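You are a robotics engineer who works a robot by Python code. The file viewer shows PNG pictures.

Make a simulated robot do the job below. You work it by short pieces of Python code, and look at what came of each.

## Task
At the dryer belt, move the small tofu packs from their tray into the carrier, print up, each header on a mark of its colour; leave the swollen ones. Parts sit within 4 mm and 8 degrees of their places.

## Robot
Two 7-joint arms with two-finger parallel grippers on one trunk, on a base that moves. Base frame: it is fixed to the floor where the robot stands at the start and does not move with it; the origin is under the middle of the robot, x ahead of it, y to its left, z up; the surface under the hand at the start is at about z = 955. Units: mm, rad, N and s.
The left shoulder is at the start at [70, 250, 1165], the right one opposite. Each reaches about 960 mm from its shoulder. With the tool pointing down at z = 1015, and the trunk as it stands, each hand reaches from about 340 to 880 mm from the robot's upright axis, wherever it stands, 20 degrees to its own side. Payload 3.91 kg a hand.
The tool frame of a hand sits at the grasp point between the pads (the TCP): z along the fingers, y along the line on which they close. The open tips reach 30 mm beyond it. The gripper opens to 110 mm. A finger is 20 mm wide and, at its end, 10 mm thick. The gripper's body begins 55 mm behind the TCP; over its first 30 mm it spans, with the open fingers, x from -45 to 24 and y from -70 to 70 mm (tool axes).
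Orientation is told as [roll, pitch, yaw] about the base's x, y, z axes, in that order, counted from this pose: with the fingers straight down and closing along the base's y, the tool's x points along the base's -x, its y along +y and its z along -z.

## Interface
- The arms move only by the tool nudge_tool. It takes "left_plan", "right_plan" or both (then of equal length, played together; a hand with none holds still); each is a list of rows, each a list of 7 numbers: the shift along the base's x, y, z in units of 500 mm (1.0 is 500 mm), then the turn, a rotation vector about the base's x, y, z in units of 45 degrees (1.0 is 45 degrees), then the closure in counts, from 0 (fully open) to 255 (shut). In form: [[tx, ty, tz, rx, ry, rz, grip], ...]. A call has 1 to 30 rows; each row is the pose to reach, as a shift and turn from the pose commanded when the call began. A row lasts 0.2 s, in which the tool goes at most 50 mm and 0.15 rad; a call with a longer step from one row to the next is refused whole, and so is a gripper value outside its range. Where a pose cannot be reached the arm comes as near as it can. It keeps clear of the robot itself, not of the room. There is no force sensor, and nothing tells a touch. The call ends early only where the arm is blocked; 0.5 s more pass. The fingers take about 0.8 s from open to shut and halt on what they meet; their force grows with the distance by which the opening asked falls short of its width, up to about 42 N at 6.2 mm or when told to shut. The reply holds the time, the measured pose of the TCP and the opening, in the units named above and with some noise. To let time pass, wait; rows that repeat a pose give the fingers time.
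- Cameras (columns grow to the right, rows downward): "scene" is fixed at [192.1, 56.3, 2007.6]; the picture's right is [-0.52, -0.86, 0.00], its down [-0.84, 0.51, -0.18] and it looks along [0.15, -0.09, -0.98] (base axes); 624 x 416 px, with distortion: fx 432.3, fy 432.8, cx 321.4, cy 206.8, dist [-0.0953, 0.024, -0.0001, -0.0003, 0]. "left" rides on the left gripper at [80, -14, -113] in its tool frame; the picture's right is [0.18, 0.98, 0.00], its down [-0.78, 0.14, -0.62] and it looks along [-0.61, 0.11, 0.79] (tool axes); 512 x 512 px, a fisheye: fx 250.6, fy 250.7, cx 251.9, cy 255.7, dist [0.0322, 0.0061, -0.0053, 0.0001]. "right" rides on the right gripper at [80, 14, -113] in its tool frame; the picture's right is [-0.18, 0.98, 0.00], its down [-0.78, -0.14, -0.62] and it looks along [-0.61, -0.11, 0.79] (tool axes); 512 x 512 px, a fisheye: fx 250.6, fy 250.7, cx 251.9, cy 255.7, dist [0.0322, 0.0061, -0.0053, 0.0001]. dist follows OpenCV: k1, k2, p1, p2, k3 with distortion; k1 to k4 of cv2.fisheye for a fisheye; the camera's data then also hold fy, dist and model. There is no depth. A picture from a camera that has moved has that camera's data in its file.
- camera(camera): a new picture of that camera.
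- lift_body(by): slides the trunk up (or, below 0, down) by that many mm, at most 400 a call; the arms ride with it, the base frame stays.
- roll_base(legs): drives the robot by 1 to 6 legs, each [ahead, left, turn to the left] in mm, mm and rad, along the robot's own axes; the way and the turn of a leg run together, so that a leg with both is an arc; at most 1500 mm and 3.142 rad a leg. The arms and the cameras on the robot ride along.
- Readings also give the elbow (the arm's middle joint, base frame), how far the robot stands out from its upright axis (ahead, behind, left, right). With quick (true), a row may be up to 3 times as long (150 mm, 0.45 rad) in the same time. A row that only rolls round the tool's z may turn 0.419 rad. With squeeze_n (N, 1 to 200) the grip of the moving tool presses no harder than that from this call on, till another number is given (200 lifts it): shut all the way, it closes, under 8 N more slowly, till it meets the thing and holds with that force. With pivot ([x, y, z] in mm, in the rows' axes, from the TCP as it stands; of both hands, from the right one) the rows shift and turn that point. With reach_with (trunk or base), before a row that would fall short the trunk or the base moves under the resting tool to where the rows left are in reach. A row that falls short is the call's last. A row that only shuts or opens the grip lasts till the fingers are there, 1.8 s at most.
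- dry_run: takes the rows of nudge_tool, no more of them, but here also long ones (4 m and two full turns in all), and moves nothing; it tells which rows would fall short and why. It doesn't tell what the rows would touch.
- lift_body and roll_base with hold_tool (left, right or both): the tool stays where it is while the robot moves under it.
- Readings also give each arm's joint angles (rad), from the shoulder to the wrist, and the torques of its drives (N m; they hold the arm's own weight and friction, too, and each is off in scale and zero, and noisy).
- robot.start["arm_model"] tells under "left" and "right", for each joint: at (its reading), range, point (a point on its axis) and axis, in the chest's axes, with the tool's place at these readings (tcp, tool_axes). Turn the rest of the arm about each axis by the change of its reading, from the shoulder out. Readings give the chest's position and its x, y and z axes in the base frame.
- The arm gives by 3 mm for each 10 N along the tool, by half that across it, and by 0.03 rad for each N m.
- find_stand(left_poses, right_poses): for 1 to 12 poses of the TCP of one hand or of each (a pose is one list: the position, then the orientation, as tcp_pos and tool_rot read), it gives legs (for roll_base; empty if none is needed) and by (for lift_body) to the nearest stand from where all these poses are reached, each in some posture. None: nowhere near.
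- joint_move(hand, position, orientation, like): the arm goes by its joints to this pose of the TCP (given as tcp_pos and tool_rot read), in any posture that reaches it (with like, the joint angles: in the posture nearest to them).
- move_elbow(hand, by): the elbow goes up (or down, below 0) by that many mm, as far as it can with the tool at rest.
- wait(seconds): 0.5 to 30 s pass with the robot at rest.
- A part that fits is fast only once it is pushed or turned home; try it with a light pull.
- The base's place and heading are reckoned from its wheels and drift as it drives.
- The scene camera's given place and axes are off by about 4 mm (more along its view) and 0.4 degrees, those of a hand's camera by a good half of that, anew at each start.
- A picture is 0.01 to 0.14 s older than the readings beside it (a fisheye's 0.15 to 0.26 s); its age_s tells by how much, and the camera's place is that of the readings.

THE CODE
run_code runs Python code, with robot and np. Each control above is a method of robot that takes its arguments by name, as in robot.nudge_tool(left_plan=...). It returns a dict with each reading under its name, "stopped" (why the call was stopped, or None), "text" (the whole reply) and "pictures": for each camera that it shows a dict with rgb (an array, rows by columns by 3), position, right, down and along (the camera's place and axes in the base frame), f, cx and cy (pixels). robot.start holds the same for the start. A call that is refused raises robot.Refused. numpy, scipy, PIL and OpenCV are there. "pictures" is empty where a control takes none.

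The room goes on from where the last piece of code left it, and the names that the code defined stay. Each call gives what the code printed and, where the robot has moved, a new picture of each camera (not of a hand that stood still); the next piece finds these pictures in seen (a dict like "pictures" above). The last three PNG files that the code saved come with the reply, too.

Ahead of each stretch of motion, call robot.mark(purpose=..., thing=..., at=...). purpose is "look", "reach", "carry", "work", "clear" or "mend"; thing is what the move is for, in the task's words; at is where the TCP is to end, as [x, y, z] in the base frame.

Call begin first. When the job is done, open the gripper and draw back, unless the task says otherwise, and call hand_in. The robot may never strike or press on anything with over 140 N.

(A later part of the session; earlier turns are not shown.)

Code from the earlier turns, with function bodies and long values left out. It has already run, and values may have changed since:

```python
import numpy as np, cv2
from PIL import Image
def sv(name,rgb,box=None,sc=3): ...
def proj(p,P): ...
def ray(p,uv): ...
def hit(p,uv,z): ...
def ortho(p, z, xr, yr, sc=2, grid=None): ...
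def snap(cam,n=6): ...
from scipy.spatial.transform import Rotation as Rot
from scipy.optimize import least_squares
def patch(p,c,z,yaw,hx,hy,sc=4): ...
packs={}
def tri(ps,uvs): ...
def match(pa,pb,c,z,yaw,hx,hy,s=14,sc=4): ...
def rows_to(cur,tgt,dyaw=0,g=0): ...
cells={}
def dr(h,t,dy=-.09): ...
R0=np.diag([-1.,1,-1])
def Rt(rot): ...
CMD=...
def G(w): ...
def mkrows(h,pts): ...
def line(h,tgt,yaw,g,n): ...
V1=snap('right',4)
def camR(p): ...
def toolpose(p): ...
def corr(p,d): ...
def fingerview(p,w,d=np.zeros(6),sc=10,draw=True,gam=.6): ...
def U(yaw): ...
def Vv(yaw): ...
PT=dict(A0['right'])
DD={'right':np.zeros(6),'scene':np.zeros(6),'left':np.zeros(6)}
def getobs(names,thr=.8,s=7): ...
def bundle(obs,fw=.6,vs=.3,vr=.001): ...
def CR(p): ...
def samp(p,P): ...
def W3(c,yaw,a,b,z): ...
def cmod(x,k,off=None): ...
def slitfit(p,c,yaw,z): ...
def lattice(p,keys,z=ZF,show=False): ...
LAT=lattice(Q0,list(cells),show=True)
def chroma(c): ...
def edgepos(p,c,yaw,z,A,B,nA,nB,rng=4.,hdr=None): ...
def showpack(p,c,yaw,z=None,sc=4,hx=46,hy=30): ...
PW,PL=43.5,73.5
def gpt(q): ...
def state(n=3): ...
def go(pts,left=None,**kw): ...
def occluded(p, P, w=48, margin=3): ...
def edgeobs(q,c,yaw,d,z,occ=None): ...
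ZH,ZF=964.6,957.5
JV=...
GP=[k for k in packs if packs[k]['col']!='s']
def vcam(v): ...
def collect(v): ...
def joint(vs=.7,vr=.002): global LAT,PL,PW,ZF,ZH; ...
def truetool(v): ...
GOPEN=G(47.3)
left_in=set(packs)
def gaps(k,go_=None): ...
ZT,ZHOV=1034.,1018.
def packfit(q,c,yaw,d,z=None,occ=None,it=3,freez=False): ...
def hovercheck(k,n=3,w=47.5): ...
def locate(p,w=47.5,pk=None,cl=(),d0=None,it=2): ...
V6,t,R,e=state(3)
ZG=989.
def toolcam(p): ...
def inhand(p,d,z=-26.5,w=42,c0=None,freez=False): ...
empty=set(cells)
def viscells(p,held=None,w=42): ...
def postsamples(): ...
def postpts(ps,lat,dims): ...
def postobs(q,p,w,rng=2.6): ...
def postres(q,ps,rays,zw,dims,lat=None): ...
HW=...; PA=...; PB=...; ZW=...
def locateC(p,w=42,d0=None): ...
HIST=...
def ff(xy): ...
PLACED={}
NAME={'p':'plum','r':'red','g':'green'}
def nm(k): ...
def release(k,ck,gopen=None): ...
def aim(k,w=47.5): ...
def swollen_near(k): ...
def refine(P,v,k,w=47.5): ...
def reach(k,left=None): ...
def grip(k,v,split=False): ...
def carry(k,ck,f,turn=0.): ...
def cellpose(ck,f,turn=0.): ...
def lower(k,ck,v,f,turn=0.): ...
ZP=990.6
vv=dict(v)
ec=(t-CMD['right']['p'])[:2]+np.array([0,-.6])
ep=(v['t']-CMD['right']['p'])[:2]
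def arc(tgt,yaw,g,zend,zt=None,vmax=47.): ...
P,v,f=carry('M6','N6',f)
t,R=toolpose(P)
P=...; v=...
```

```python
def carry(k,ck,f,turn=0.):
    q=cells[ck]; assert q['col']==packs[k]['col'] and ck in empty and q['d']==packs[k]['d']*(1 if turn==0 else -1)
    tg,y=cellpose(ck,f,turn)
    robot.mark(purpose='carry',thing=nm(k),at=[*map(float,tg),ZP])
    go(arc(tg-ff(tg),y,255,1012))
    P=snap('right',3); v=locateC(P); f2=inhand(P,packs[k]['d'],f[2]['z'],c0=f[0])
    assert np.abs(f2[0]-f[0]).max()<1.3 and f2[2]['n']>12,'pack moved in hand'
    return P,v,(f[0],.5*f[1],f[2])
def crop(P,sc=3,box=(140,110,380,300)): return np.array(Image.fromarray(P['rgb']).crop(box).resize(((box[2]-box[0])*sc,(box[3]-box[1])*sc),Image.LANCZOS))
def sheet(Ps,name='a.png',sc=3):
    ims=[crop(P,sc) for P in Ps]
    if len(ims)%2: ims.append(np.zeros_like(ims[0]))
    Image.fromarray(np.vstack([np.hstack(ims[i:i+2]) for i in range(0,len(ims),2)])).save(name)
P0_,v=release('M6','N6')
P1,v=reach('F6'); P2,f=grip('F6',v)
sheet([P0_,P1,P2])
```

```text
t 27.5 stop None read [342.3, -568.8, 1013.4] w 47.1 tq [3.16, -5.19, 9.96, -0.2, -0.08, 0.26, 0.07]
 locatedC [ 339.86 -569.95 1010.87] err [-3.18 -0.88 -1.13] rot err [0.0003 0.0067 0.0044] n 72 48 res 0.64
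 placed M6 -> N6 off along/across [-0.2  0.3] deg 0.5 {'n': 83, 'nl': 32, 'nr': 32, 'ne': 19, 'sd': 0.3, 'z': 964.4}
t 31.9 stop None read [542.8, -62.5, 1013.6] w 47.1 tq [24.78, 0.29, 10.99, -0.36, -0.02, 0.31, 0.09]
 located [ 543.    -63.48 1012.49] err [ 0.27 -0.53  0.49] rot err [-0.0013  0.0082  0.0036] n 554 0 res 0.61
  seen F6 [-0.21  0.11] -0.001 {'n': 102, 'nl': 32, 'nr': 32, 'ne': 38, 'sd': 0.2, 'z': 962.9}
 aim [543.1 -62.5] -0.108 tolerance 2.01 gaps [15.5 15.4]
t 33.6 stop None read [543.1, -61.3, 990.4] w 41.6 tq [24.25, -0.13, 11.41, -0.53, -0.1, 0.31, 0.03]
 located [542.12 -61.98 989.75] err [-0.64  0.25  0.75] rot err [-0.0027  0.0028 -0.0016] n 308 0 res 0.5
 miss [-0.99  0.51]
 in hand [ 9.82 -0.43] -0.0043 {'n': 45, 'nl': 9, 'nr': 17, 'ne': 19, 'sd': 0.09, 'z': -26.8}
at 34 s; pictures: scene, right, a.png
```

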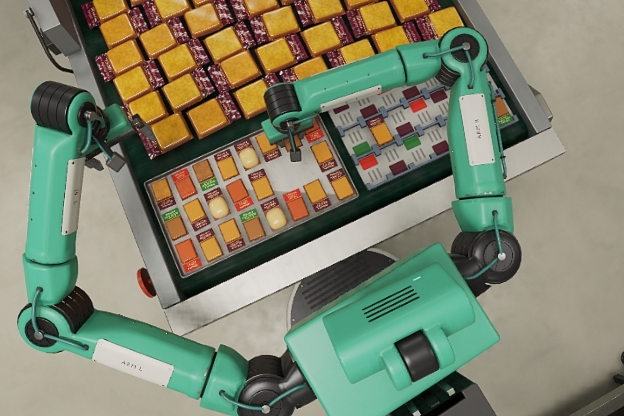

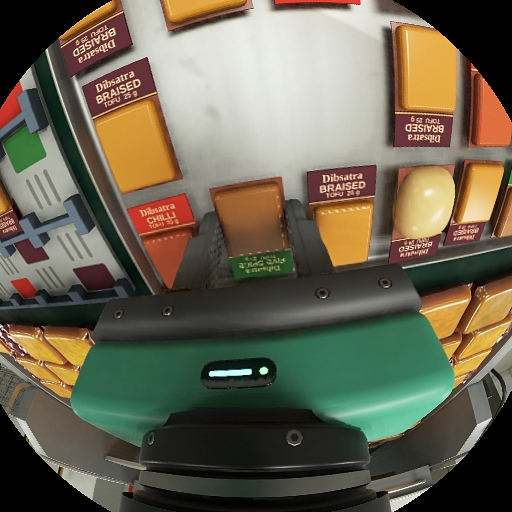

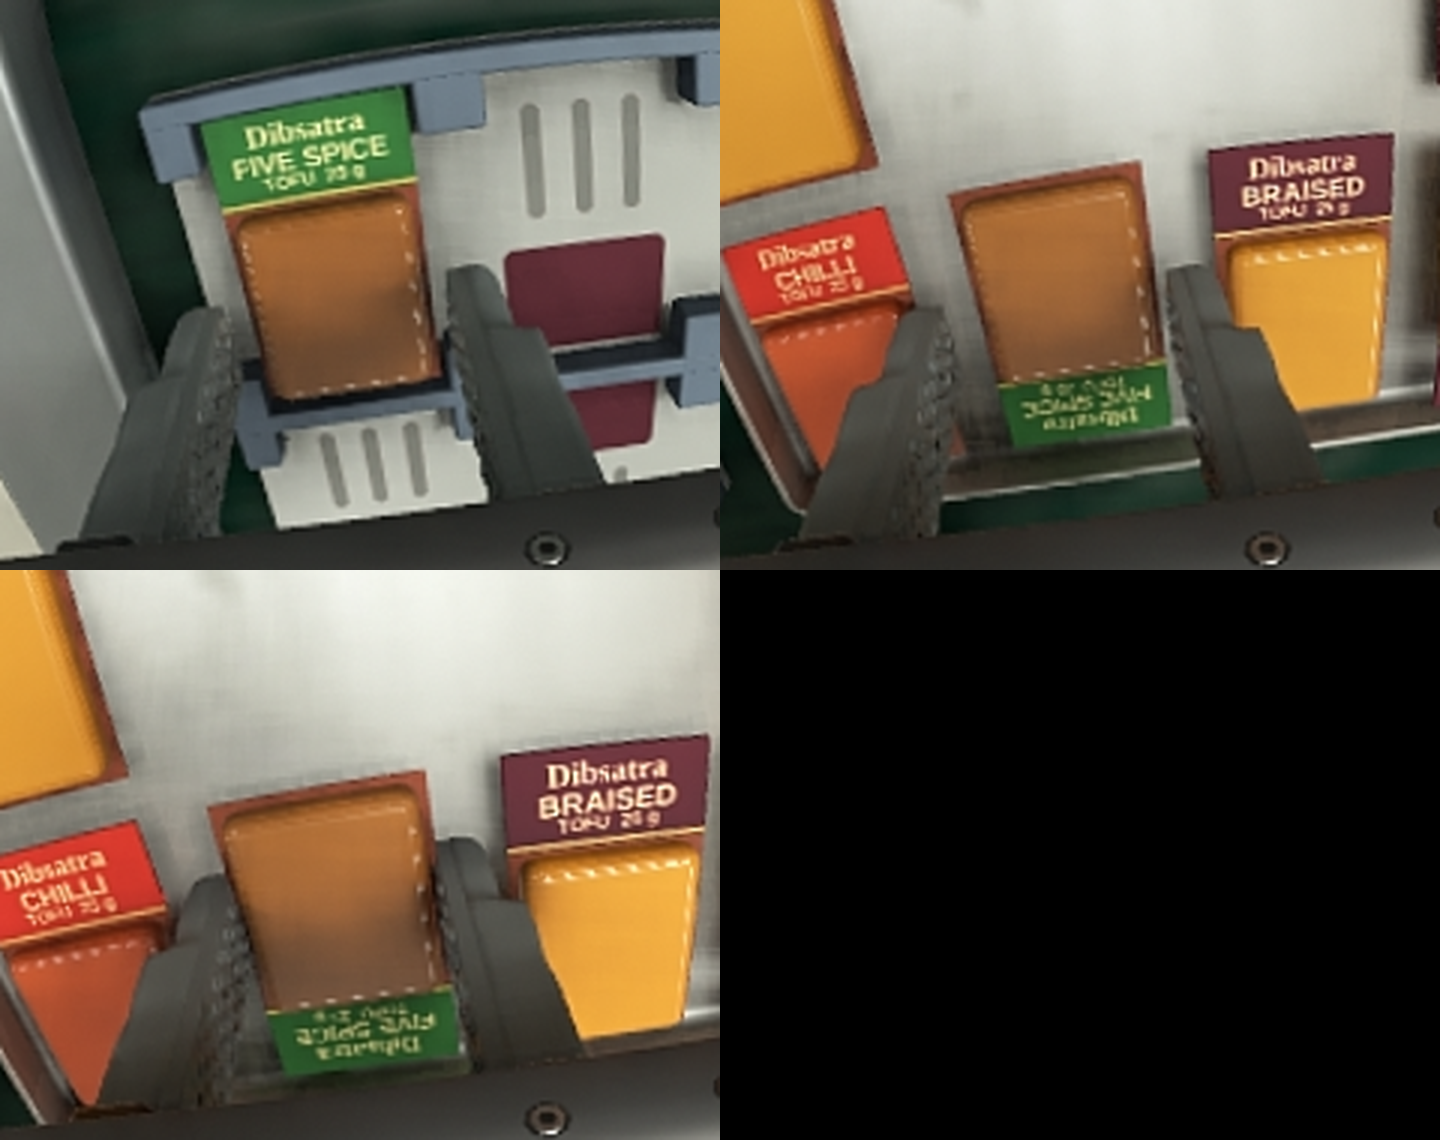

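```python
def place(k,ck,f,turn=0.):
    P1,v,f=carry(k,ck,f,turn)
    assert np.abs((v['t']-CMD['right']['p'])[:2]).max()<4,'far off'
    P2,v=lower(k,ck,v,f,turn); P3,v=release(k,ck); return [P2,P3]
Ps=place('F6','M6',f)
P1,v=reach('F5'); sheet(Ps+[P1])
Q=vcam(v); q=packs['F4']
print(packfit(Q,q['c'],q['yaw'],1,z=q['z'],occ=lambda X:occluded(P1,X,47.5,1.5)),q['c'],q['yaw'],q['z'])
Image.fromarray(np.hstack([patch(Q,packs['F5']['c']+np.array([0,25]),z,-.1,50,60,6)[0] for z in (ZH,972)])).save('b.png')
```

```text
t 38.1 stop None read [408.7, -574.8, 1010.7] w 41.6 tq [7.34, -3.16, 10.87, 0.04, -0.1, 0.3, 0.09]
 locatedC [ 404.46 -577.29 1010.85] err [-2.28 -1.56 -1.15] rot err [0.0032 0.0007 0.0036] n 102 65 res 0.34
 in hand [ 9.87 -0.26] -0.0019 {'n': 43, 'nl': 8, 'nr': 16, 'ne': 19, 'sd': 0.09, 'z': -26.8}
t 39.4 stop None read [406.9, -574.6, 991.3] w 41.6 tq [6.59, -2.66, 10.7, 0.05, -0.14, 0.25, 0.1]
 locatedC [ 404.75 -576.29  991.22] err [-1.94 -1.    0.62] rot err [ 0.0038  0.0025 -0.0015] n 82 63 res 0.41
 miss [0.35 0.43]
 in hand [10.1  -0.44] -0.0025 {'n': 43, 'nl': 7, 'nr': 17, 'ne': 19, 'sd': 0.16, 'z': -26.8}
t 40.9 stop None read [406.4, -574.5, 1011.8] w 47.3 tq [6.93, -3.62, 10.69, -0.41, -0.11, 0.24, 0.07]
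 locatedC [ 404.46 -576.   1011.28] err [-2.23 -0.71 -0.72] rot err [ 0.0014 -0.0056 -0.0019] n 114 79 res 0.43
 placed F6 -> M6 off along/across [0.4 0.2] deg 0.0 {'n': 90, 'nl': 32, 'nr': 20, 'ne': 38, 'sd': 0.2, 'z': 964.4}
t 45.3 stop None read [566.8, -7.1, 1020.4] w 47.3 tq [25.36, 0.26, 11.53, -1.23, -0.07, 0.26, 0.06]
 located [ 566.59   -6.54 1020.64] err [-0.58  0.17  0.64] rot err [-0.0028  0.0015  0.0059] n 543 0 res 0.53
  seen F5 [-0.17 -0.17] -0.003 {'n': 83, 'nl': 32, 'nr': 32, 'ne': 19, 'sd': 0.15, 'z': 962.9}
 aim [567.   -6.5] -0.111 tolerance 1.41 gaps [12.8 50. ]
(array([562.84298124,  50.93303823]), -0.08399519103672745, {'n': 80, 'nl': 32, 'nr': 20, 'ne': 28, 'sd': 0.16, 'z': 972.9}) [563.43942844  51.14700957] -0.0809732392035748 972.9152270787789
at 45 s; pictures: scene, right, a.png, b.png
```

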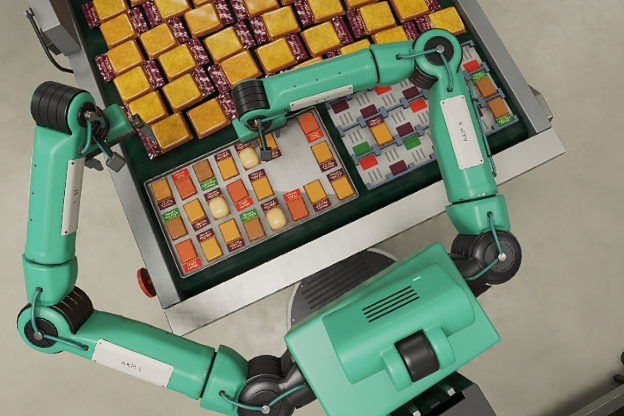

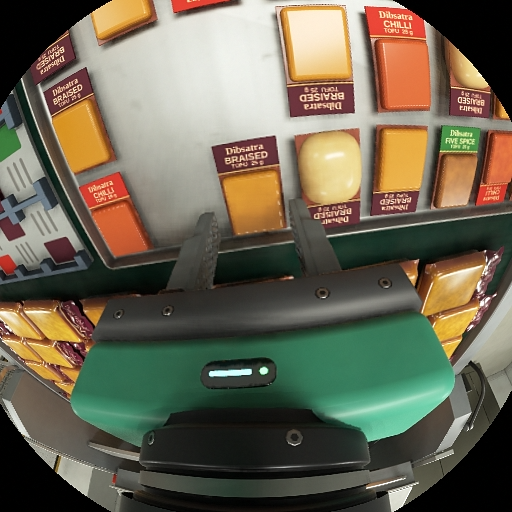

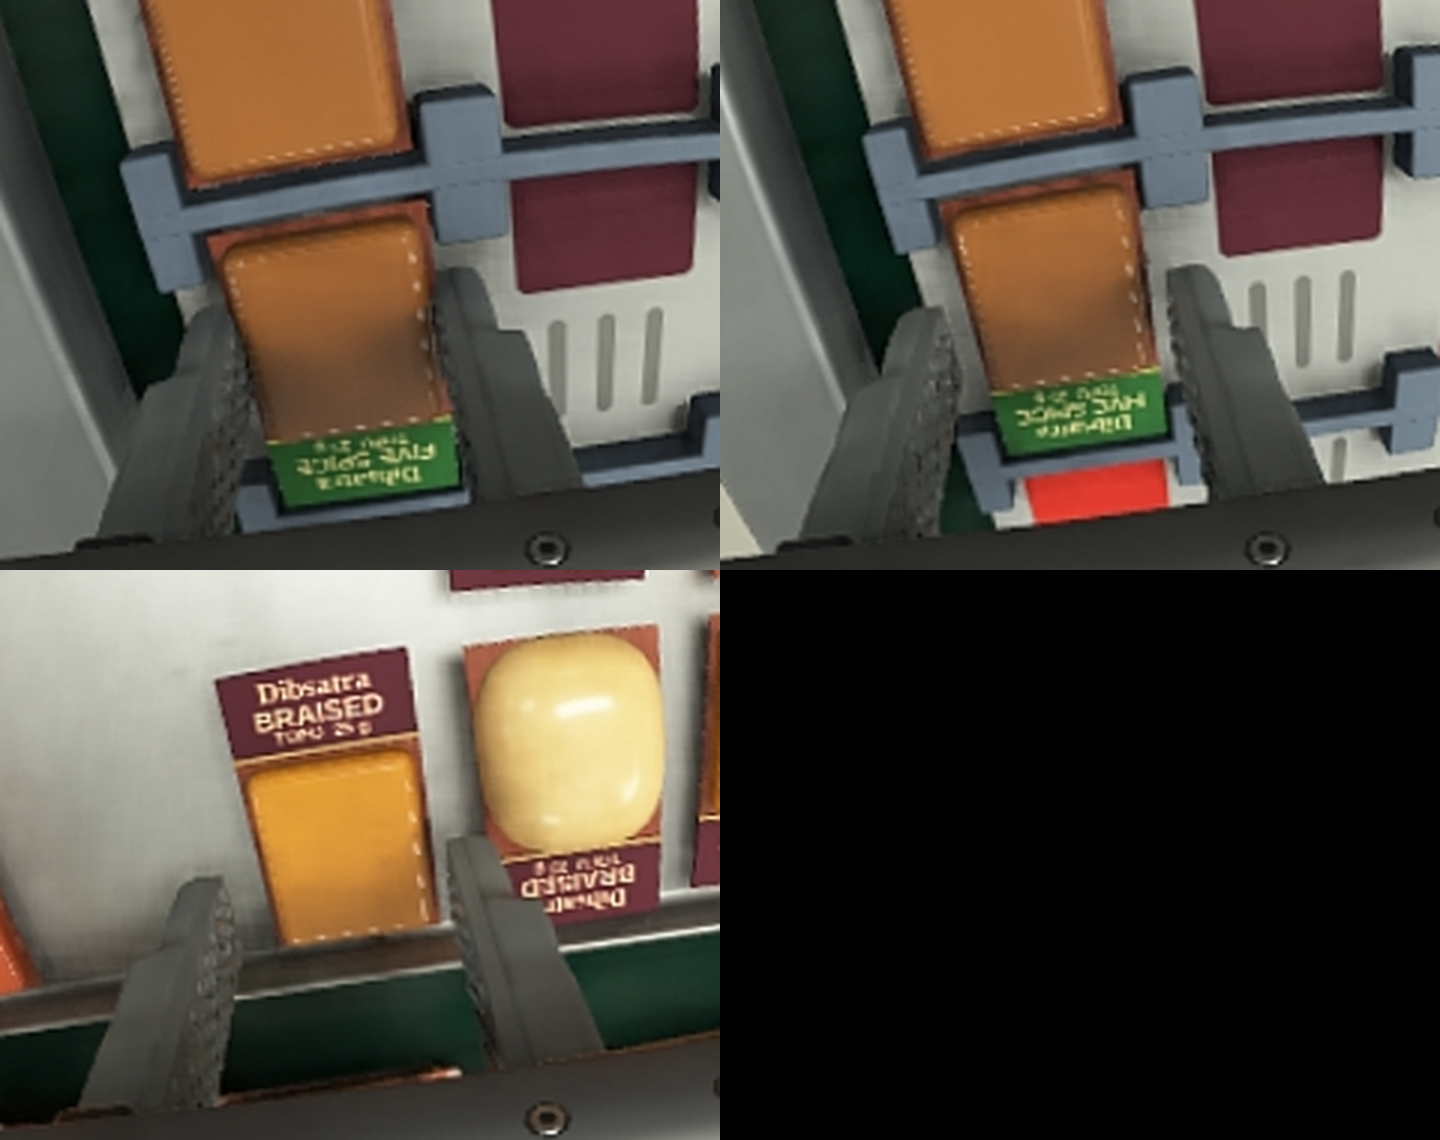

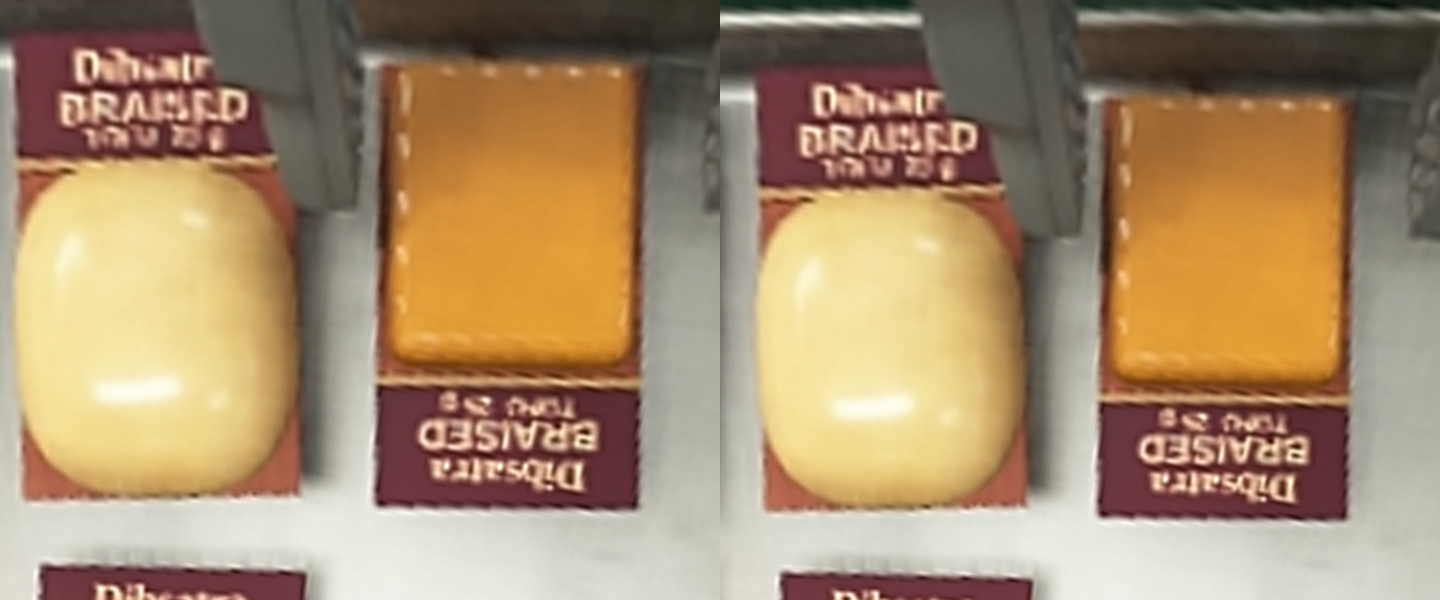

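```python
m=corr(PT,DD['right'])
def onx(uv,x=10):
    d=ray(m,uv)[0]; return m['position']+d*(x-m['position'][0])/d[0]
for n_,uv in dict(stepouter=(322.8,220.5),stepinner=(312.5,218.3),tipouter=(307.5,200.5),up=(332.5,252),tipinner=(290.2,198.7)).items():
    X=onx(uv); print(n_,np.round(X,1),'thick',round(X[1]-25.1,1))
for n_,uv in dict(stepouter=(181.5,240.5),stepinner=(192,236),up=(173,264)).items():
    X=onx(uv); print(n_,np.round(X,1),'thick',round(-X[1]-25.1,1))
# the finger's near face, seen square on
ys,zs=np.meshgrid(np.arange(20,55,.1),np.arange(-50,36,.1))
uv=proj(m,np.stack([np.full_like(ys,10),ys,zs],-1)).astype(np.float32)
ims=[]
for Pk in (V1,P1):
    im=cv2.remap(Pk['rgb'],uv[...,0],uv[...,1],cv2.INTER_CUBIC); im=(255*(im/255.)**.7).astype(np.uint8)
    for z in range(-40,31,10): cv2.putText(im,str(z),(0,int((z+50)*10)+4),0,.45,(255,0,0),1); cv2.line(im,(300,int((z+50)*10)),(350,int((z+50)*10)),(255,0,0),1)
    ims.append(im)
# swollen packs from the side: silhouettes on their long mid plane
for Qx,k in ((vcam(JV['v1']),'M2'),(vcam(JV['v2']),'N4')):
    q=packs[k]; a,z=np.meshgrid(np.arange(-45,45,.25),np.arange(1005,945,-.25)); 
    X=np.concatenate([W3(q['c'],q['yaw'],a,0*a,0)[...,:2],z[...,None]],-1); uv=proj(Qx,X).astype(np.float32)
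    im=cv2.remap(Qx['rgb'],uv[...,0],uv[...,1],cv2.INTER_CUBIC); vv=Qx['position']-np.r_[q['c'],972]; print(k,'view angle',np.degrees(np.arctan2(abs(vv[1]),vv[2])))
    ims.append(np.vstack([im,np.zeros((860-240,360,3),np.uint8)]))
Image.fromarray(np.hstack(ims)).save('a.png')
for k in ['F4','M2','N4']:
    q=packs[k]
    for Qx,Px,w in ((vcam(v),P1,47.5),(vcam(JV['v5']),V6,47.5),(vcam(JV['v1']),V1,50)):
        f=packfit(Qx,q['c'],q['yaw'],1,z=972,occ=lambda X:occluded(Px,X,w,1.5),freez=True); print(k,np.round(f[0],1),round(f[1],3),f[2])
```

```text
stepouter [10.  38.9 -1.7] thick 13.8
stepinner [10.  34.1  2. ] thick 9.0
tipouter [10.  35.5 23.7] thick 10.4
up [ 10.   37.1 -28.6] thick 12.0
tipinner [10.  25.5 29.5] thick 0.4
stepouter [ 10. -39.   0.] thick 13.9
stepinner [ 10.  -33.2   2.9] thick 8.1
up [ 10.  -38.7 -20.7] thick 13.6
M2 view angle 47.168081527334124
N4 view angle 43.41065838328554
F4 [563.1  51.1] -0.084 {'n': 80, 'nl': 32, 'nr': 20, 'ne': 28, 'sd': 0.13, 'z': 972.2}
F4 [563.4  51.1] -0.081 {'n': 7, 'sd': 9, 'z': 972}
F4 [563.4  51.1] -0.081 {'n': 0, 'sd': 9, 'z': 972}
M2 [489.3 166.7] -0.062 {'n': 34, 'nl': 0, 'nr': 15, 'ne': 19, 'sd': 0.18, 'z': 981.8}
M2 [491.5 175.9] -0.078 {'n': 61, 'nl': 5, 'nr': 22, 'ne': 34, 'sd': 0.22, 'z': 971.3}
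M2 [490.7 177.9] -0.141 {'n': 50, 'nl': 3, 'nr': 9, 'ne': 38, 'sd': 0.26, 'z': 971.9}
N4 [395.3  68.9] -0.083 {'n': 0, 'sd': 9, 'z': 972}
N4 [396.8  68.7] -0.092 {'n': 96, 'nl': 31, 'nr': 30, 'ne': 35, 'sd': 0.14, 'z': 971.5}
N4 [396.8  68.7] -0.071 {'n': 77, 'nl': 7, 'nr': 32, 'ne': 38, 'sd': 0.22, 'z': 970.2}
at 45 s; pictures: a.png
```

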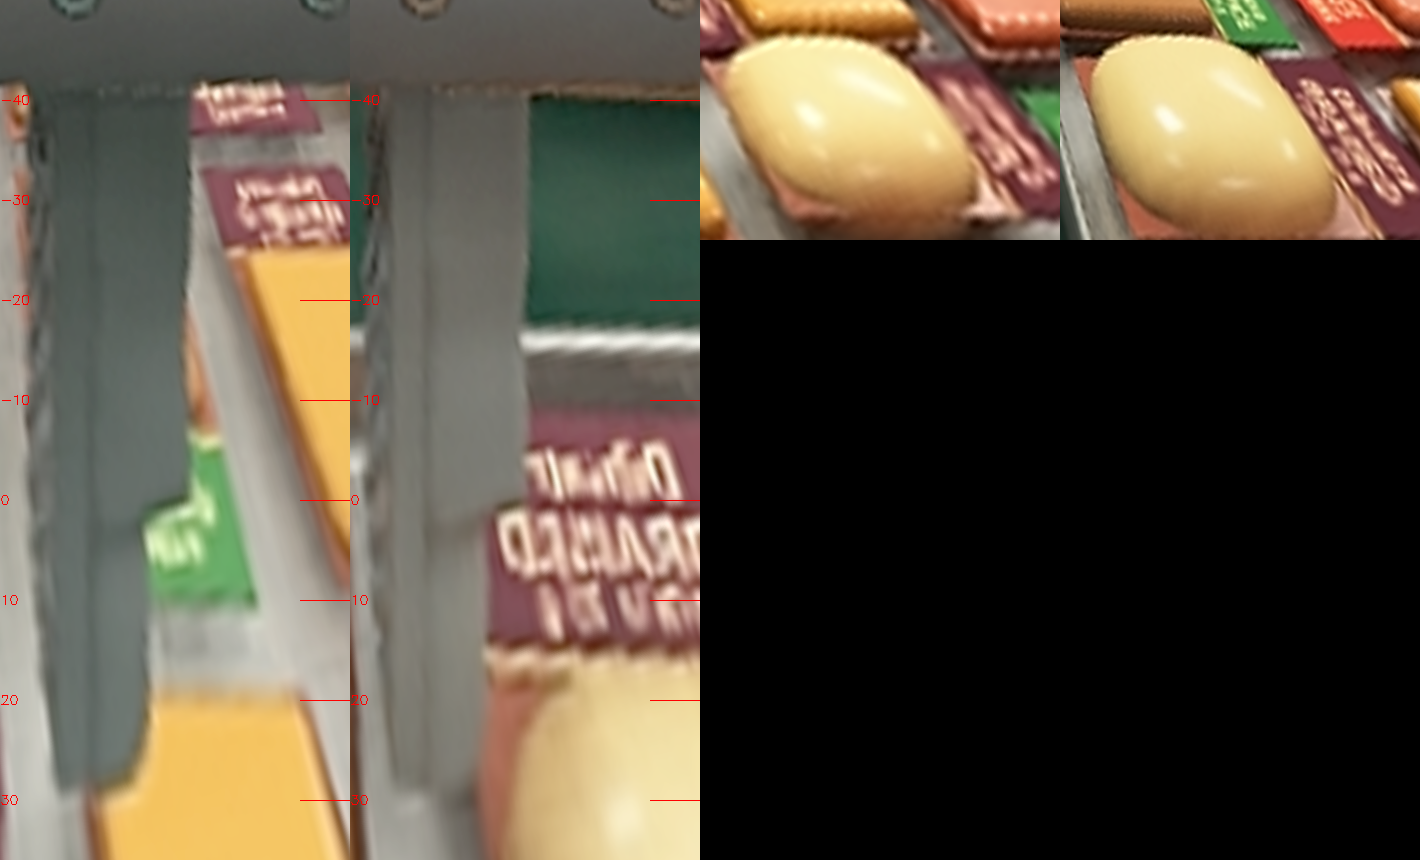

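```python
packs['F4'].update(c=np.array([563.1,51.1]),yaw=-.084,z=971.8); packs['N4'].update(c=np.array([396.8,68.7]),yaw=-.088,z=971.5); packs['M2'].update(c=np.array([491.,176.4]),yaw=-.08,z=971.6)
def depth(k):
    global ZG,ZP
    ZG=991. if swollen_near(k) else 989.; ZP=ZG+1.6
def grip(k,v,split=False):
    depth(k); tg,y,tol,gp=aim(k); c=CMD['right']
    e=.6*(v['t']-c['p'])[:2]+.4*ff(tg); g=tg-e; y-=.4*(v['e'][2]-c['yaw'])
    zs=[1005,997,ZG+2,ZG] if c['p'][2]<1015 else [1012,1000,ZG+2.5,ZG]
    pts=[[*g,z,y,c['g']] for z in zs]
    if split:
        r=go(pts); assert r['right_tcp_pos'][2]<ZG+4,'blocked'
        r=go([[*g,ZG,y,255]],squeeze_n=10)
    else: r=go(pts+[[*g,ZG,y,255]],squeeze_n=10)
    left_in.discard(k)
    P=snap('right',3); v=locate(P,w=42); HIST.append((tg,(v['t']-CMD['right']['p'])[:2]))
    print(' miss',np.round(v['t'][:2]-tg,2))
    f=inhand(P,packs[k]['d'],ZH-v['t'][2])
    assert 39.5<r['right_gripper_width']<43.5 and v['t'][2]<ZG+3 and f[2]['n']>20,'check the grip'
    return P,f
def lower(k,ck,v,f,turn=0.):
    tg,y=cellpose(ck,f,turn); c=CMD['right']
    e=(v['t']-c['p'])[:2]
    if turn==0: e=.7*e+.3*ff(tg)
    g=tg-e; y-=.5*((v['e'][2]-c['yaw']+np.pi)%(2*np.pi)-np.pi)
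    r=go([[*g,z,y,255] for z in (1006,998,ZP+1.8,ZP)])
    P=snap('right',3); v=locateC(P)
    if turn==0: HIST.append((tg,(v['t']-CMD['right']['p'])[:2]))
    print(' miss',np.round(v['t'][:2]-tg,2)); f2=inhand(P,packs[k]['d'],f[2]['z'],c0=f[0])
    assert v['t'][2]<ZP+2.8 and np.abs(f2[0]-f[0]).max()<1.3,'not down'
    return P,v
P2,f=grip('F5',v,split=True)
Ps=place('F5','M5',f)
depth('M4'); P3,v=reach('M4'); P4,f=grip('M4',v)
sheet([P2,Ps[1],P3,P4])
```

```text
t 46.5 stop None read [566.6, -5.2, 991.6] w 47.3 tq [25.43, 0.27, 11.57, -1.15, 0.02, 0.26, 0.11]
t 47.5 stop None read [566.1, -5.1, 991.9] w 41.2 tq [24.94, 1.61, 11.23, -0.63, -0.04, 0.22, 0.09]
 located [568.12  -7.48 991.38] err [ 0.73 -0.72  0.38] rot err [0.0019 0.0038 0.0022] n 375 0 res 0.84
 miss [ 1.08 -0.92]
 in hand [-10.15  -0.08] 0.0021 {'n': 50, 'nl': 14, 'nr': 17, 'ne': 19, 'sd': 0.09, 'z': -28.5}
t 51.8 stop None read [433.5, -515.8, 1011.7] w 41.4 tq [8.78, -5.73, 11.01, -0.29, -0.09, 0.21, 0.14]
 locatedC [ 430.71 -514.76 1010.95] err [-2.    1.6  -1.05] rot err [-0.0012  0.0001  0.0034] n 123 3 res 0.49
 in hand [-10.49   0.17] 0.0143 {'n': 50, 'nl': 15, 'nr': 18, 'ne': 17, 'sd': 0.15, 'z': -28.5}
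t 53.1 stop None read [432.6, -516.9, 991.8] w 41.4 tq [8.52, -3.91, 10.97, 0.45, -0.35, 0.36, 0.0]
 locatedC [ 430.09 -518.87  992.84] err [-2.57 -0.69  0.24] rot err [-0.0002  0.0019  0.0029] n 118 83 res 0.46
 miss [-0.55 -1.52]
 in hand [-9.    0.25] 0.0151 {'n': 42, 'nl': 14, 'nr': 15, 'ne': 13, 'sd': 0.17, 'z': -28.5}
t 54.4 stop None read [430.6, -517.6, 1012.4] w 47.1 tq [9.2, -5.57, 10.75, -0.53, -0.04, 0.38, 0.06]
 locatedC [ 429.38 -519.66 1011.57] err [-3.28 -1.49 -0.43] rot err [0.001  0.0001 0.0024] n 150 96 res 0.43
 placed F5 -> M5 off along/across [ 1.2 -1.3] deg 0.6 {'n': 73, 'nl': 32, 'nr': 28, 'ne': 13, 'sd': 0.25, 'z': 964.4}
t 58.7 stop None read [471.4, 62.5, 1011.7] w 47.1 tq [23.35, 0.85, 10.95, -1.48, -0.14, 0.25, 0.06]
 located [ 471.68   63.71 1012.19] err [1.13 1.98 0.19] rot err [-0.0033  0.0013 -0.0002] n 658 0 res 0.5
  seen M4 [ 0.07 -0.25] 0.008 {'n': 75, 'nl': 24, 'nr': 24, 'ne': 27, 'sd': 0.14, 'z': 962.9}
 aim [471.2  61.4] -0.128 tolerance 2.01 gaps [14.4 50. ]
t 60.5 stop None read [469.7, 61.1, 988.6] w 41.4 tq [23.68, 0.76, 11.13, -1.24, -0.05, 0.19, 0.16]
 located [470.7   60.47 988.65] err [ 0.43  0.2  -0.35] rot err [-0.0026  0.0039  0.0019] n 380 0 res 0.69
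 miss [-0.49 -0.96]
 in hand [ 8.89 -0.05] 0.002 {'n': 37, 'nl': 8, 'nr': 10, 'ne': 19, 'sd': 0.13, 'z': -25.7}
at 61 s; pictures: scene, right, a.png
```

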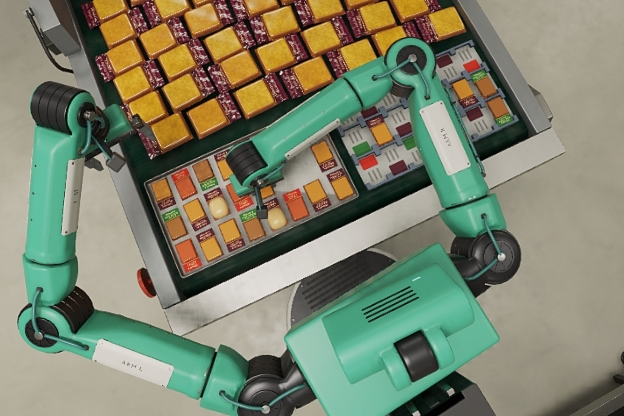

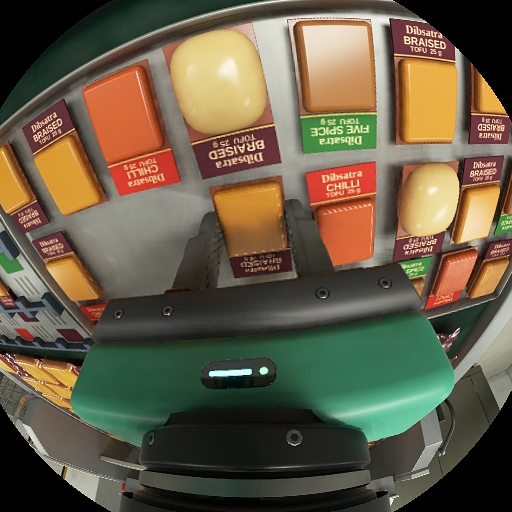

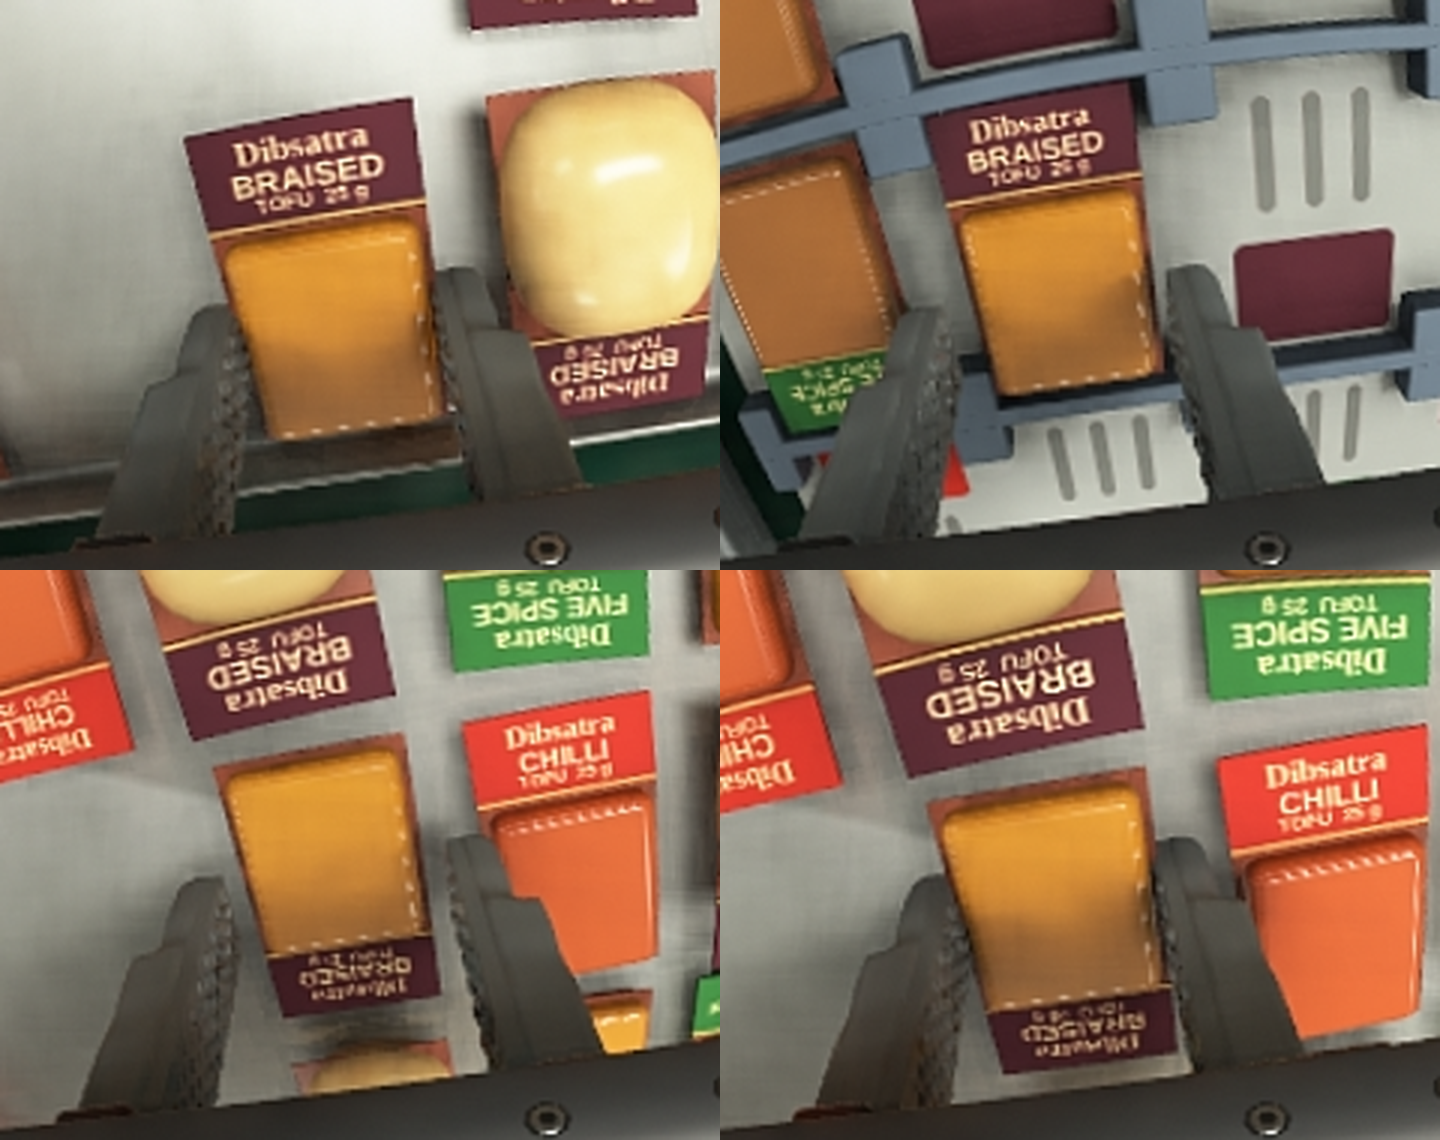

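```python
def dinit(p,t):
    t0,_=truetool(dict(cam='right',p=p,d=np.zeros(6))); d=np.zeros(6); d[:3]=camR(p).T@np.r_[(np.array(t[:2])-t0[:2]),0]; return d
def locateC(p,w=42):
    base=CR(p); lat=LAT.copy(); lat[:2]+=np.array([.15,.1]); best=None; c=CMD['right']['p'][:2]+ff(CMD['right']['p'][:2])
    for off in [(0,0),(0,2),(0,-2),(2,0),(-2,0)]:
        v=dict(cam='right',p=p,w=w,d=dinit(p,c+off))
        for it in range(3):
            ps,rs=postobs(vcam(v),p,w,rng=2.8 if it==0 else 2.4)
            def res(x): return np.r_[postres(corr(base,x),ps,rs,ZW,(HW,PA,PB),lat)/.4,x[:3]/3,x[3:]/.003]
            s=least_squares(res,v['d'],loss='cauchy',x_scale='jac'); v['d']=s.x
        inl=np.abs(s.fun[:-6])<1.5; v['n']=(int((inl&(ps[:,4]==0)).sum()),int((inl&(ps[:,4]==1)).sum()),int((inl&(ps[:,4]==1)&(ps[:,5]>0)).sum())); v['res']=float(np.median(np.abs(s.fun)))
        if best is None or sum(v['n'][:2])>sum(best['n'][:2]): best=v
        if min(v['n'][:2])>45 and v['res']<.6: break
    v=best; t,e=truetool(v); v['t']=t; v['e']=e
    print(' locatedC',np.round(t,2),'err',np.round(t-CMD['right']['p'],2),'rot err',np.round(e-[0,0,CMD['right']['yaw']],4),'n',v['n'],'res',round(v['res'],2))
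    assert min(v['n'][:2])>=15,'weak fix'
    return v
def grip(k,v,split=False):
    depth(k); tg,y,tol,gp=aim(k); c=CMD['right']
    e=.45*((v['t']-c['p'])[:2]-np.array([0,.6]))+.55*ff(tg); g=tg-e; y-=.4*(v['e'][2]-c['yaw'])
    zs=[1005,997,ZG+2,ZG] if c['p'][2]<1015 else [1012,1000,ZG+2.5,ZG]
    pts=[[*g,z,y,c['g']] for z in zs]
    if split:
        r=go(pts); assert r['right_tcp_pos'][2]<ZG+4,'blocked'
        r=go([[*g,ZG,y,255]],squeeze_n=10)
    else: r=go(pts+[[*g,ZG,y,255]],squeeze_n=10)
    left_in.discard(k)
    P=snap('right',3); v=locate(P,w=42); HIST.append((tg,(v['t']-CMD['right']['p'])[:2]))
    print(' miss',np.round(v['t'][:2]-tg,2))
    f=inhand(P,packs[k]['d'],ZH-v['t'][2])
    assert 39.5<r['right_gripper_width']<43.5 and v['t'][2]<ZG+3 and f[2]['n']>20,'check the grip'
    return P,f
def lower(k,ck,v,f,turn=0.):
    tg,y=cellpose(ck,f,turn); c=CMD['right']
    e=(v['t']-c['p'])[:2]+np.array([0,.5])
    if turn==0: e=.65*e+.35*ff(tg)
    g=tg-e; y-=.5*((v['e'][2]-c['yaw']+np.pi)%(2*np.pi)-np.pi)
    r=go([[*g,z,y,255] for z in (1006,998,ZP+1.8,ZP)])
    P=snap('right',3); v=locateC(P)
    if turn==0: HIST.append((tg,(v['t']-CMD['right']['p'])[:2]))
    print(' miss',np.round(v['t'][:2]-tg,2)); f2=inhand(P,packs[k]['d'],f[2]['z'],c0=f[0])
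    assert v['t'][2]<ZP+2.8 and np.abs(f2[0]-f[0]).max()<1.5,'not down'
    return P,v
Ps=place('M4','F5',f)
depth('N5'); P3,v=reach('N5')
print(aim('N6'))
sheet(Ps+[P3])
```

```text
t 65.1 stop None read [495.6, -522.0, 1013.6] w 41.3 tq [12.7, -3.97, 11.75, 0.01, -0.07, 0.26, 0.01]
 locatedC [ 493.98 -525.99 1012.86] err [-2.78 -2.84  0.86] rot err [ 0.0012  0.0009 -0.0005] n (129, 88, 44) res 0.38
 in hand [8.79 0.09] 0.0051 {'n': 37, 'nl': 8, 'nr': 10, 'ne': 19, 'sd': 0.12, 'z': -25.7}
t 66.2 stop None read [497.7, -519.2, 989.8] w 41.3 tq [13.22, -1.97, 11.46, 0.05, -0.12, 0.23, 0.13]
 locatedC [ 495.09 -523.66  992.13] err [-1.95 -1.5   1.53] rot err [ 0.001   0.003  -0.0018] n (121, 81, 44) res 0.38
 miss [0.68 0.31]
 in hand [ 9.12 -0.02] -0.0005 {'n': 38, 'nl': 8, 'nr': 11, 'ne': 19, 'sd': 0.11, 'z': -25.7}
t 67.4 stop None read [496.7, -521.1, 1013.1] w 47.3 tq [12.41, -2.81, 11.2, -0.02, -0.06, 0.31, 0.03]
 locatedC [ 494.64 -523.15 1006.32] err [-2.4  -0.99 -5.68] rot err [ 0.0018  0.0015 -0.0016] n (133, 92, 47) res 0.4
 placed M4 -> F5 off along/across [0.3 1.1] deg -0.6 {'n': 91, 'nl': 29, 'nr': 28, 'ne': 34, 'sd': 0.49, 'z': 964.4}
t 71.9 stop None read [381.7, 13.4, 1020.3] w 47.3 tq [20.91, 0.76, 10.44, -1.25, -0.02, 0.24, 0.09]
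 located [ 382.74   14.26 1021.15] err [1.07 1.92 1.15] rot err [-0.0003  0.0027  0.0025] n 359 0 res 0.41
  seen N5 [ 0.12 -0.06] 0.001 {'n': 102, 'nl': 32, 'nr': 32, 'ne': 38, 'sd': 0.21, 'z': 962.9}
 aim [382.2  12.5] -0.148 tolerance 1.23 gaps [13.  13.5]
(array([394.09641004, -46.92676573]), np.float64(-0.0858501435713864), np.float64(1.1427101659790146), array([12.28542033, 20.96739928]))
at 72 s; pictures: scene, right, a.png
```

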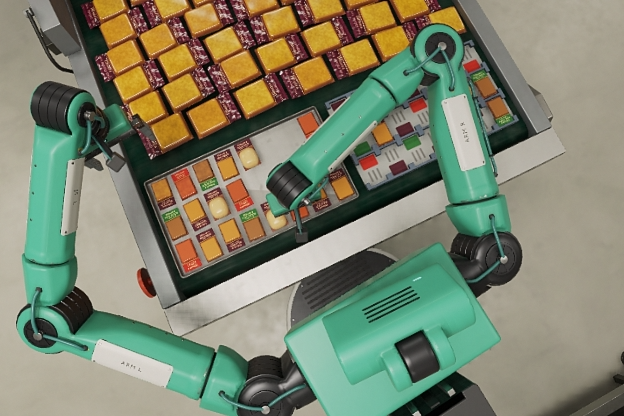

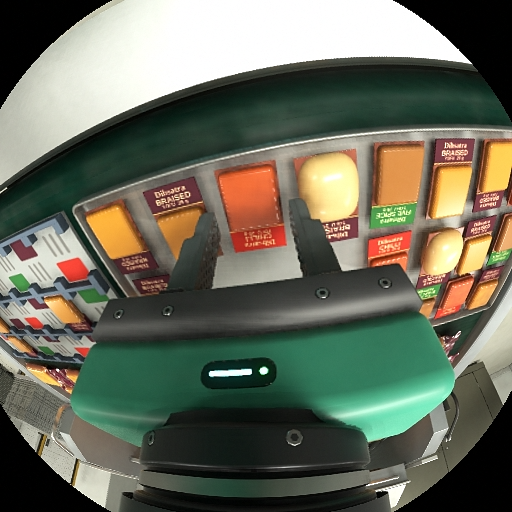

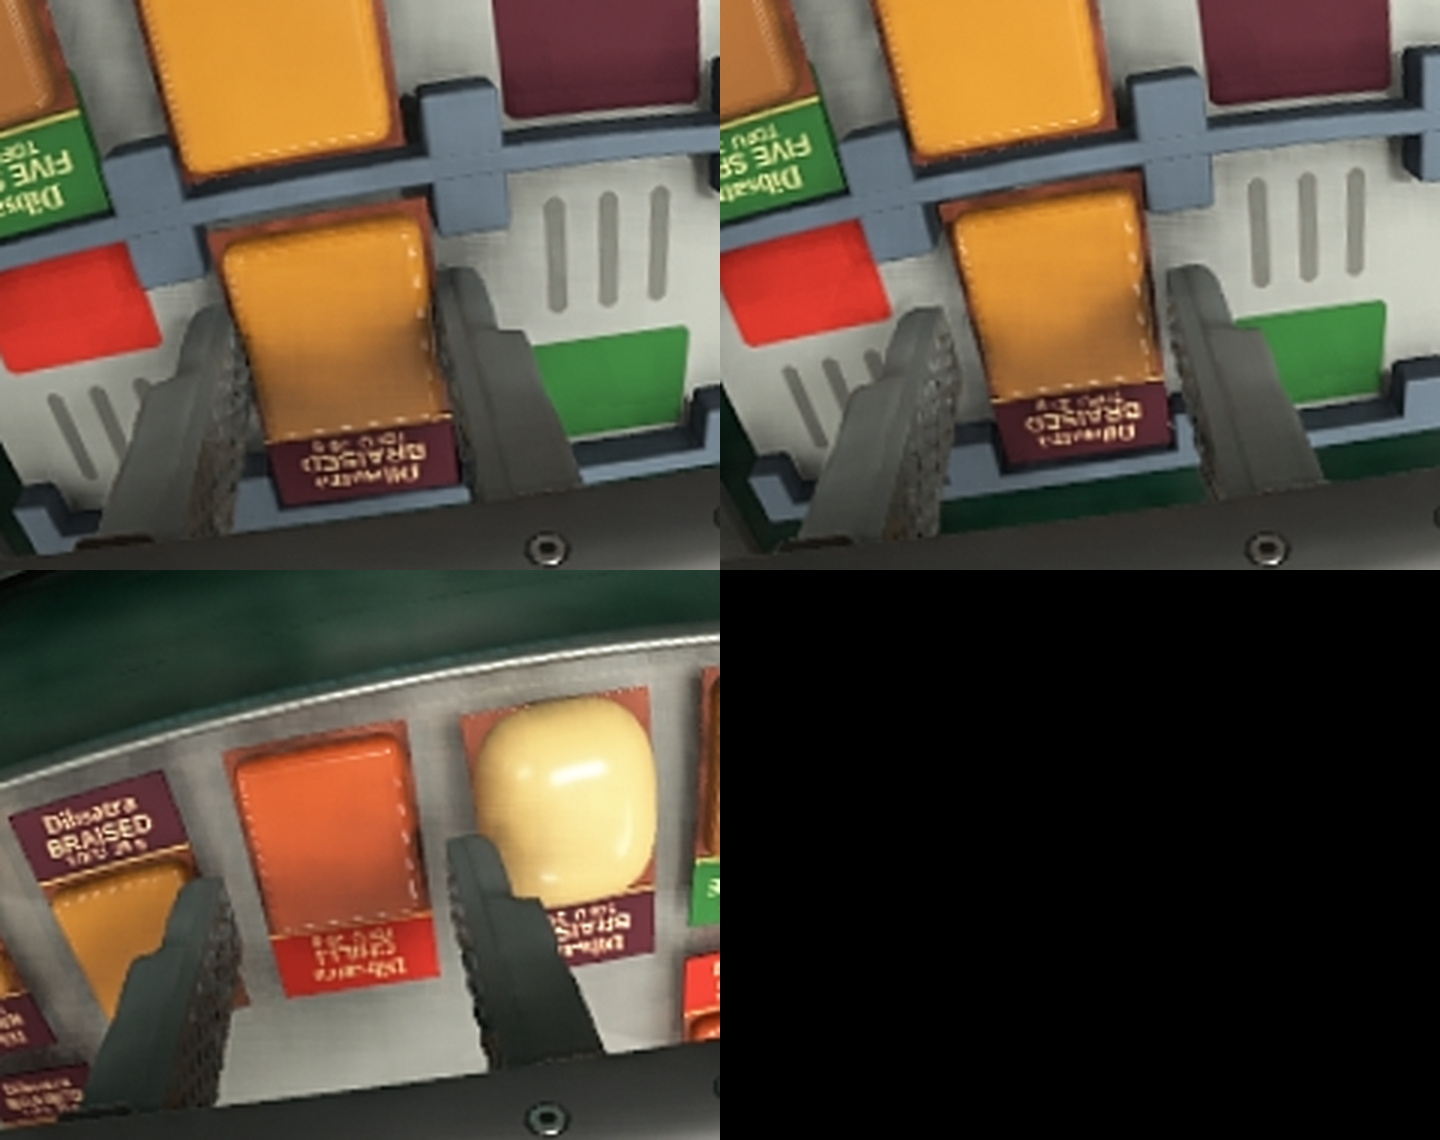

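```python
def grip(k,v,split=False):
    depth(k); tg,y,tol,gp=aim(k); c=CMD['right']
    e=.45*((v['t']-c['p'])[:2]-np.array([0,.6]))+.55*ff(tg); g=tg-e; y-=.4*(v['e'][2]-c['yaw'])
    if split:
        r=go([[*g,z,y,c['g']] for z in ([1005,999,996] if c['p'][2]<1015 else [1010,1000,996])])
        P=snap('right',2); v=locate(P); print(' miss',np.round(v['t'][:2]-tg,2))
        assert v['t'][2]<999.3,'blocked'
        r=go([[*g,ZG+1,y,c['g']],[*g,ZG,y,255]],squeeze_n=10)
    else:
        zs=[1005,997,ZG+2,ZG] if c['p'][2]<1015 else [1012,1000,ZG+2.5,ZG]
        r=go([[*g,z,y,c['g']] for z in zs]+[[*g,ZG,y,255]],squeeze_n=10)
    left_in.discard(k)
    P=snap('right',3); v=locate(P,w=42); HIST.append((tg,(v['t']-CMD['right']['p'])[:2]))
    print(' miss',np.round(v['t'][:2]-tg,2))
    f=inhand(P,packs[k]['d'],ZH-v['t'][2])
    assert 39.5<r['right_gripper_width']<43.5 and v['t'][2]<ZG+3 and f[2]['n']>20,'check the grip'
    return P,f
P2,f=grip('N5',v,split=True)
Ps=place('N5','M3',f)
sheet([P2]+Ps)
```

```text
t 72.8 stop None read [381.8, 13.5, 995.9] w 47.3 tq [21.4, 0.54, 10.13, -0.65, -0.07, 0.2, 0.14]
 located [382.05  12.47 999.26] err [0.56 0.66 3.26] rot err [-0.0009  0.0063  0.0021] n 282 0 res 0.52
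 miss [-0.18 -0.01]
t 73.6 stop None read [381.2, 12.7, 992.5] w 41.6 tq [19.71, 0.67, 9.64, -0.35, 0.1, 0.2, 0.18]
 located [382.11  12.82 992.12] err [0.62 1.02 1.12] rot err [-0.0031  0.0035 -0.0065] n 208 0 res 0.51
 miss [-0.11  0.34]
 in hand [ 8.58 -0.5 ] -0.0088 {'n': 47, 'nl': 11, 'nr': 17, 'ne': 19, 'sd': 0.1, 'z': -29.2}
t 77.3 stop None read [427.1, -388.8, 1013.3] w 41.6 tq [11.04, -3.37, 10.54, -0.14, -0.09, 0.22, 0.13]
 locatedC [ 425.09 -392.59 1012.19] err [-1.77 -2.01  0.19] rot err [ 0.0017  0.0011 -0.0042] n (154, 110, 49) res 0.41
 in hand [ 8.54 -0.4 ] -0.0073 {'n': 46, 'nl': 10, 'nr': 17, 'ne': 19, 'sd': 0.1, 'z': -29.2}
t 78.5 stop None read [426.3, -388.9, 993.8] w 41.6 tq [10.92, -2.05, 10.23, 0.14, -0.19, 0.22, 0.05]
 locatedC [ 424.96 -391.15  993.8 ] err [-1.74 -0.97  1.2 ] rot err [ 0.0013  0.0011 -0.0018] n (124, 77, 40) res 0.34
 miss [0.11 0.34]
 in hand [ 9.12 -0.53] -0.0128 {'n': 48, 'nl': 12, 'nr': 17, 'ne': 19, 'sd': 0.14, 'z': -29.2}
t 79.8 stop None read [424.7, -388.1, 1012.7] w 47.7 tq [10.88, -3.41, 9.45, -0.84, -0.2, 0.28, 0.04]
 locatedC [ 424.6  -390.9  1011.59] err [-2.1  -0.72 -0.41] rot err [ 0.0022  0.0022 -0.0018] n (163, 111, 52) res 0.41
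 placed N5 -> M3 off along/across [0.5 0.7] deg -0.4 {'n': 102, 'nl': 32, 'nr': 32, 'ne': 38, 'sd': 0.36, 'z': 964.4}
at 80 s; pictures: scene, right, a.png
```

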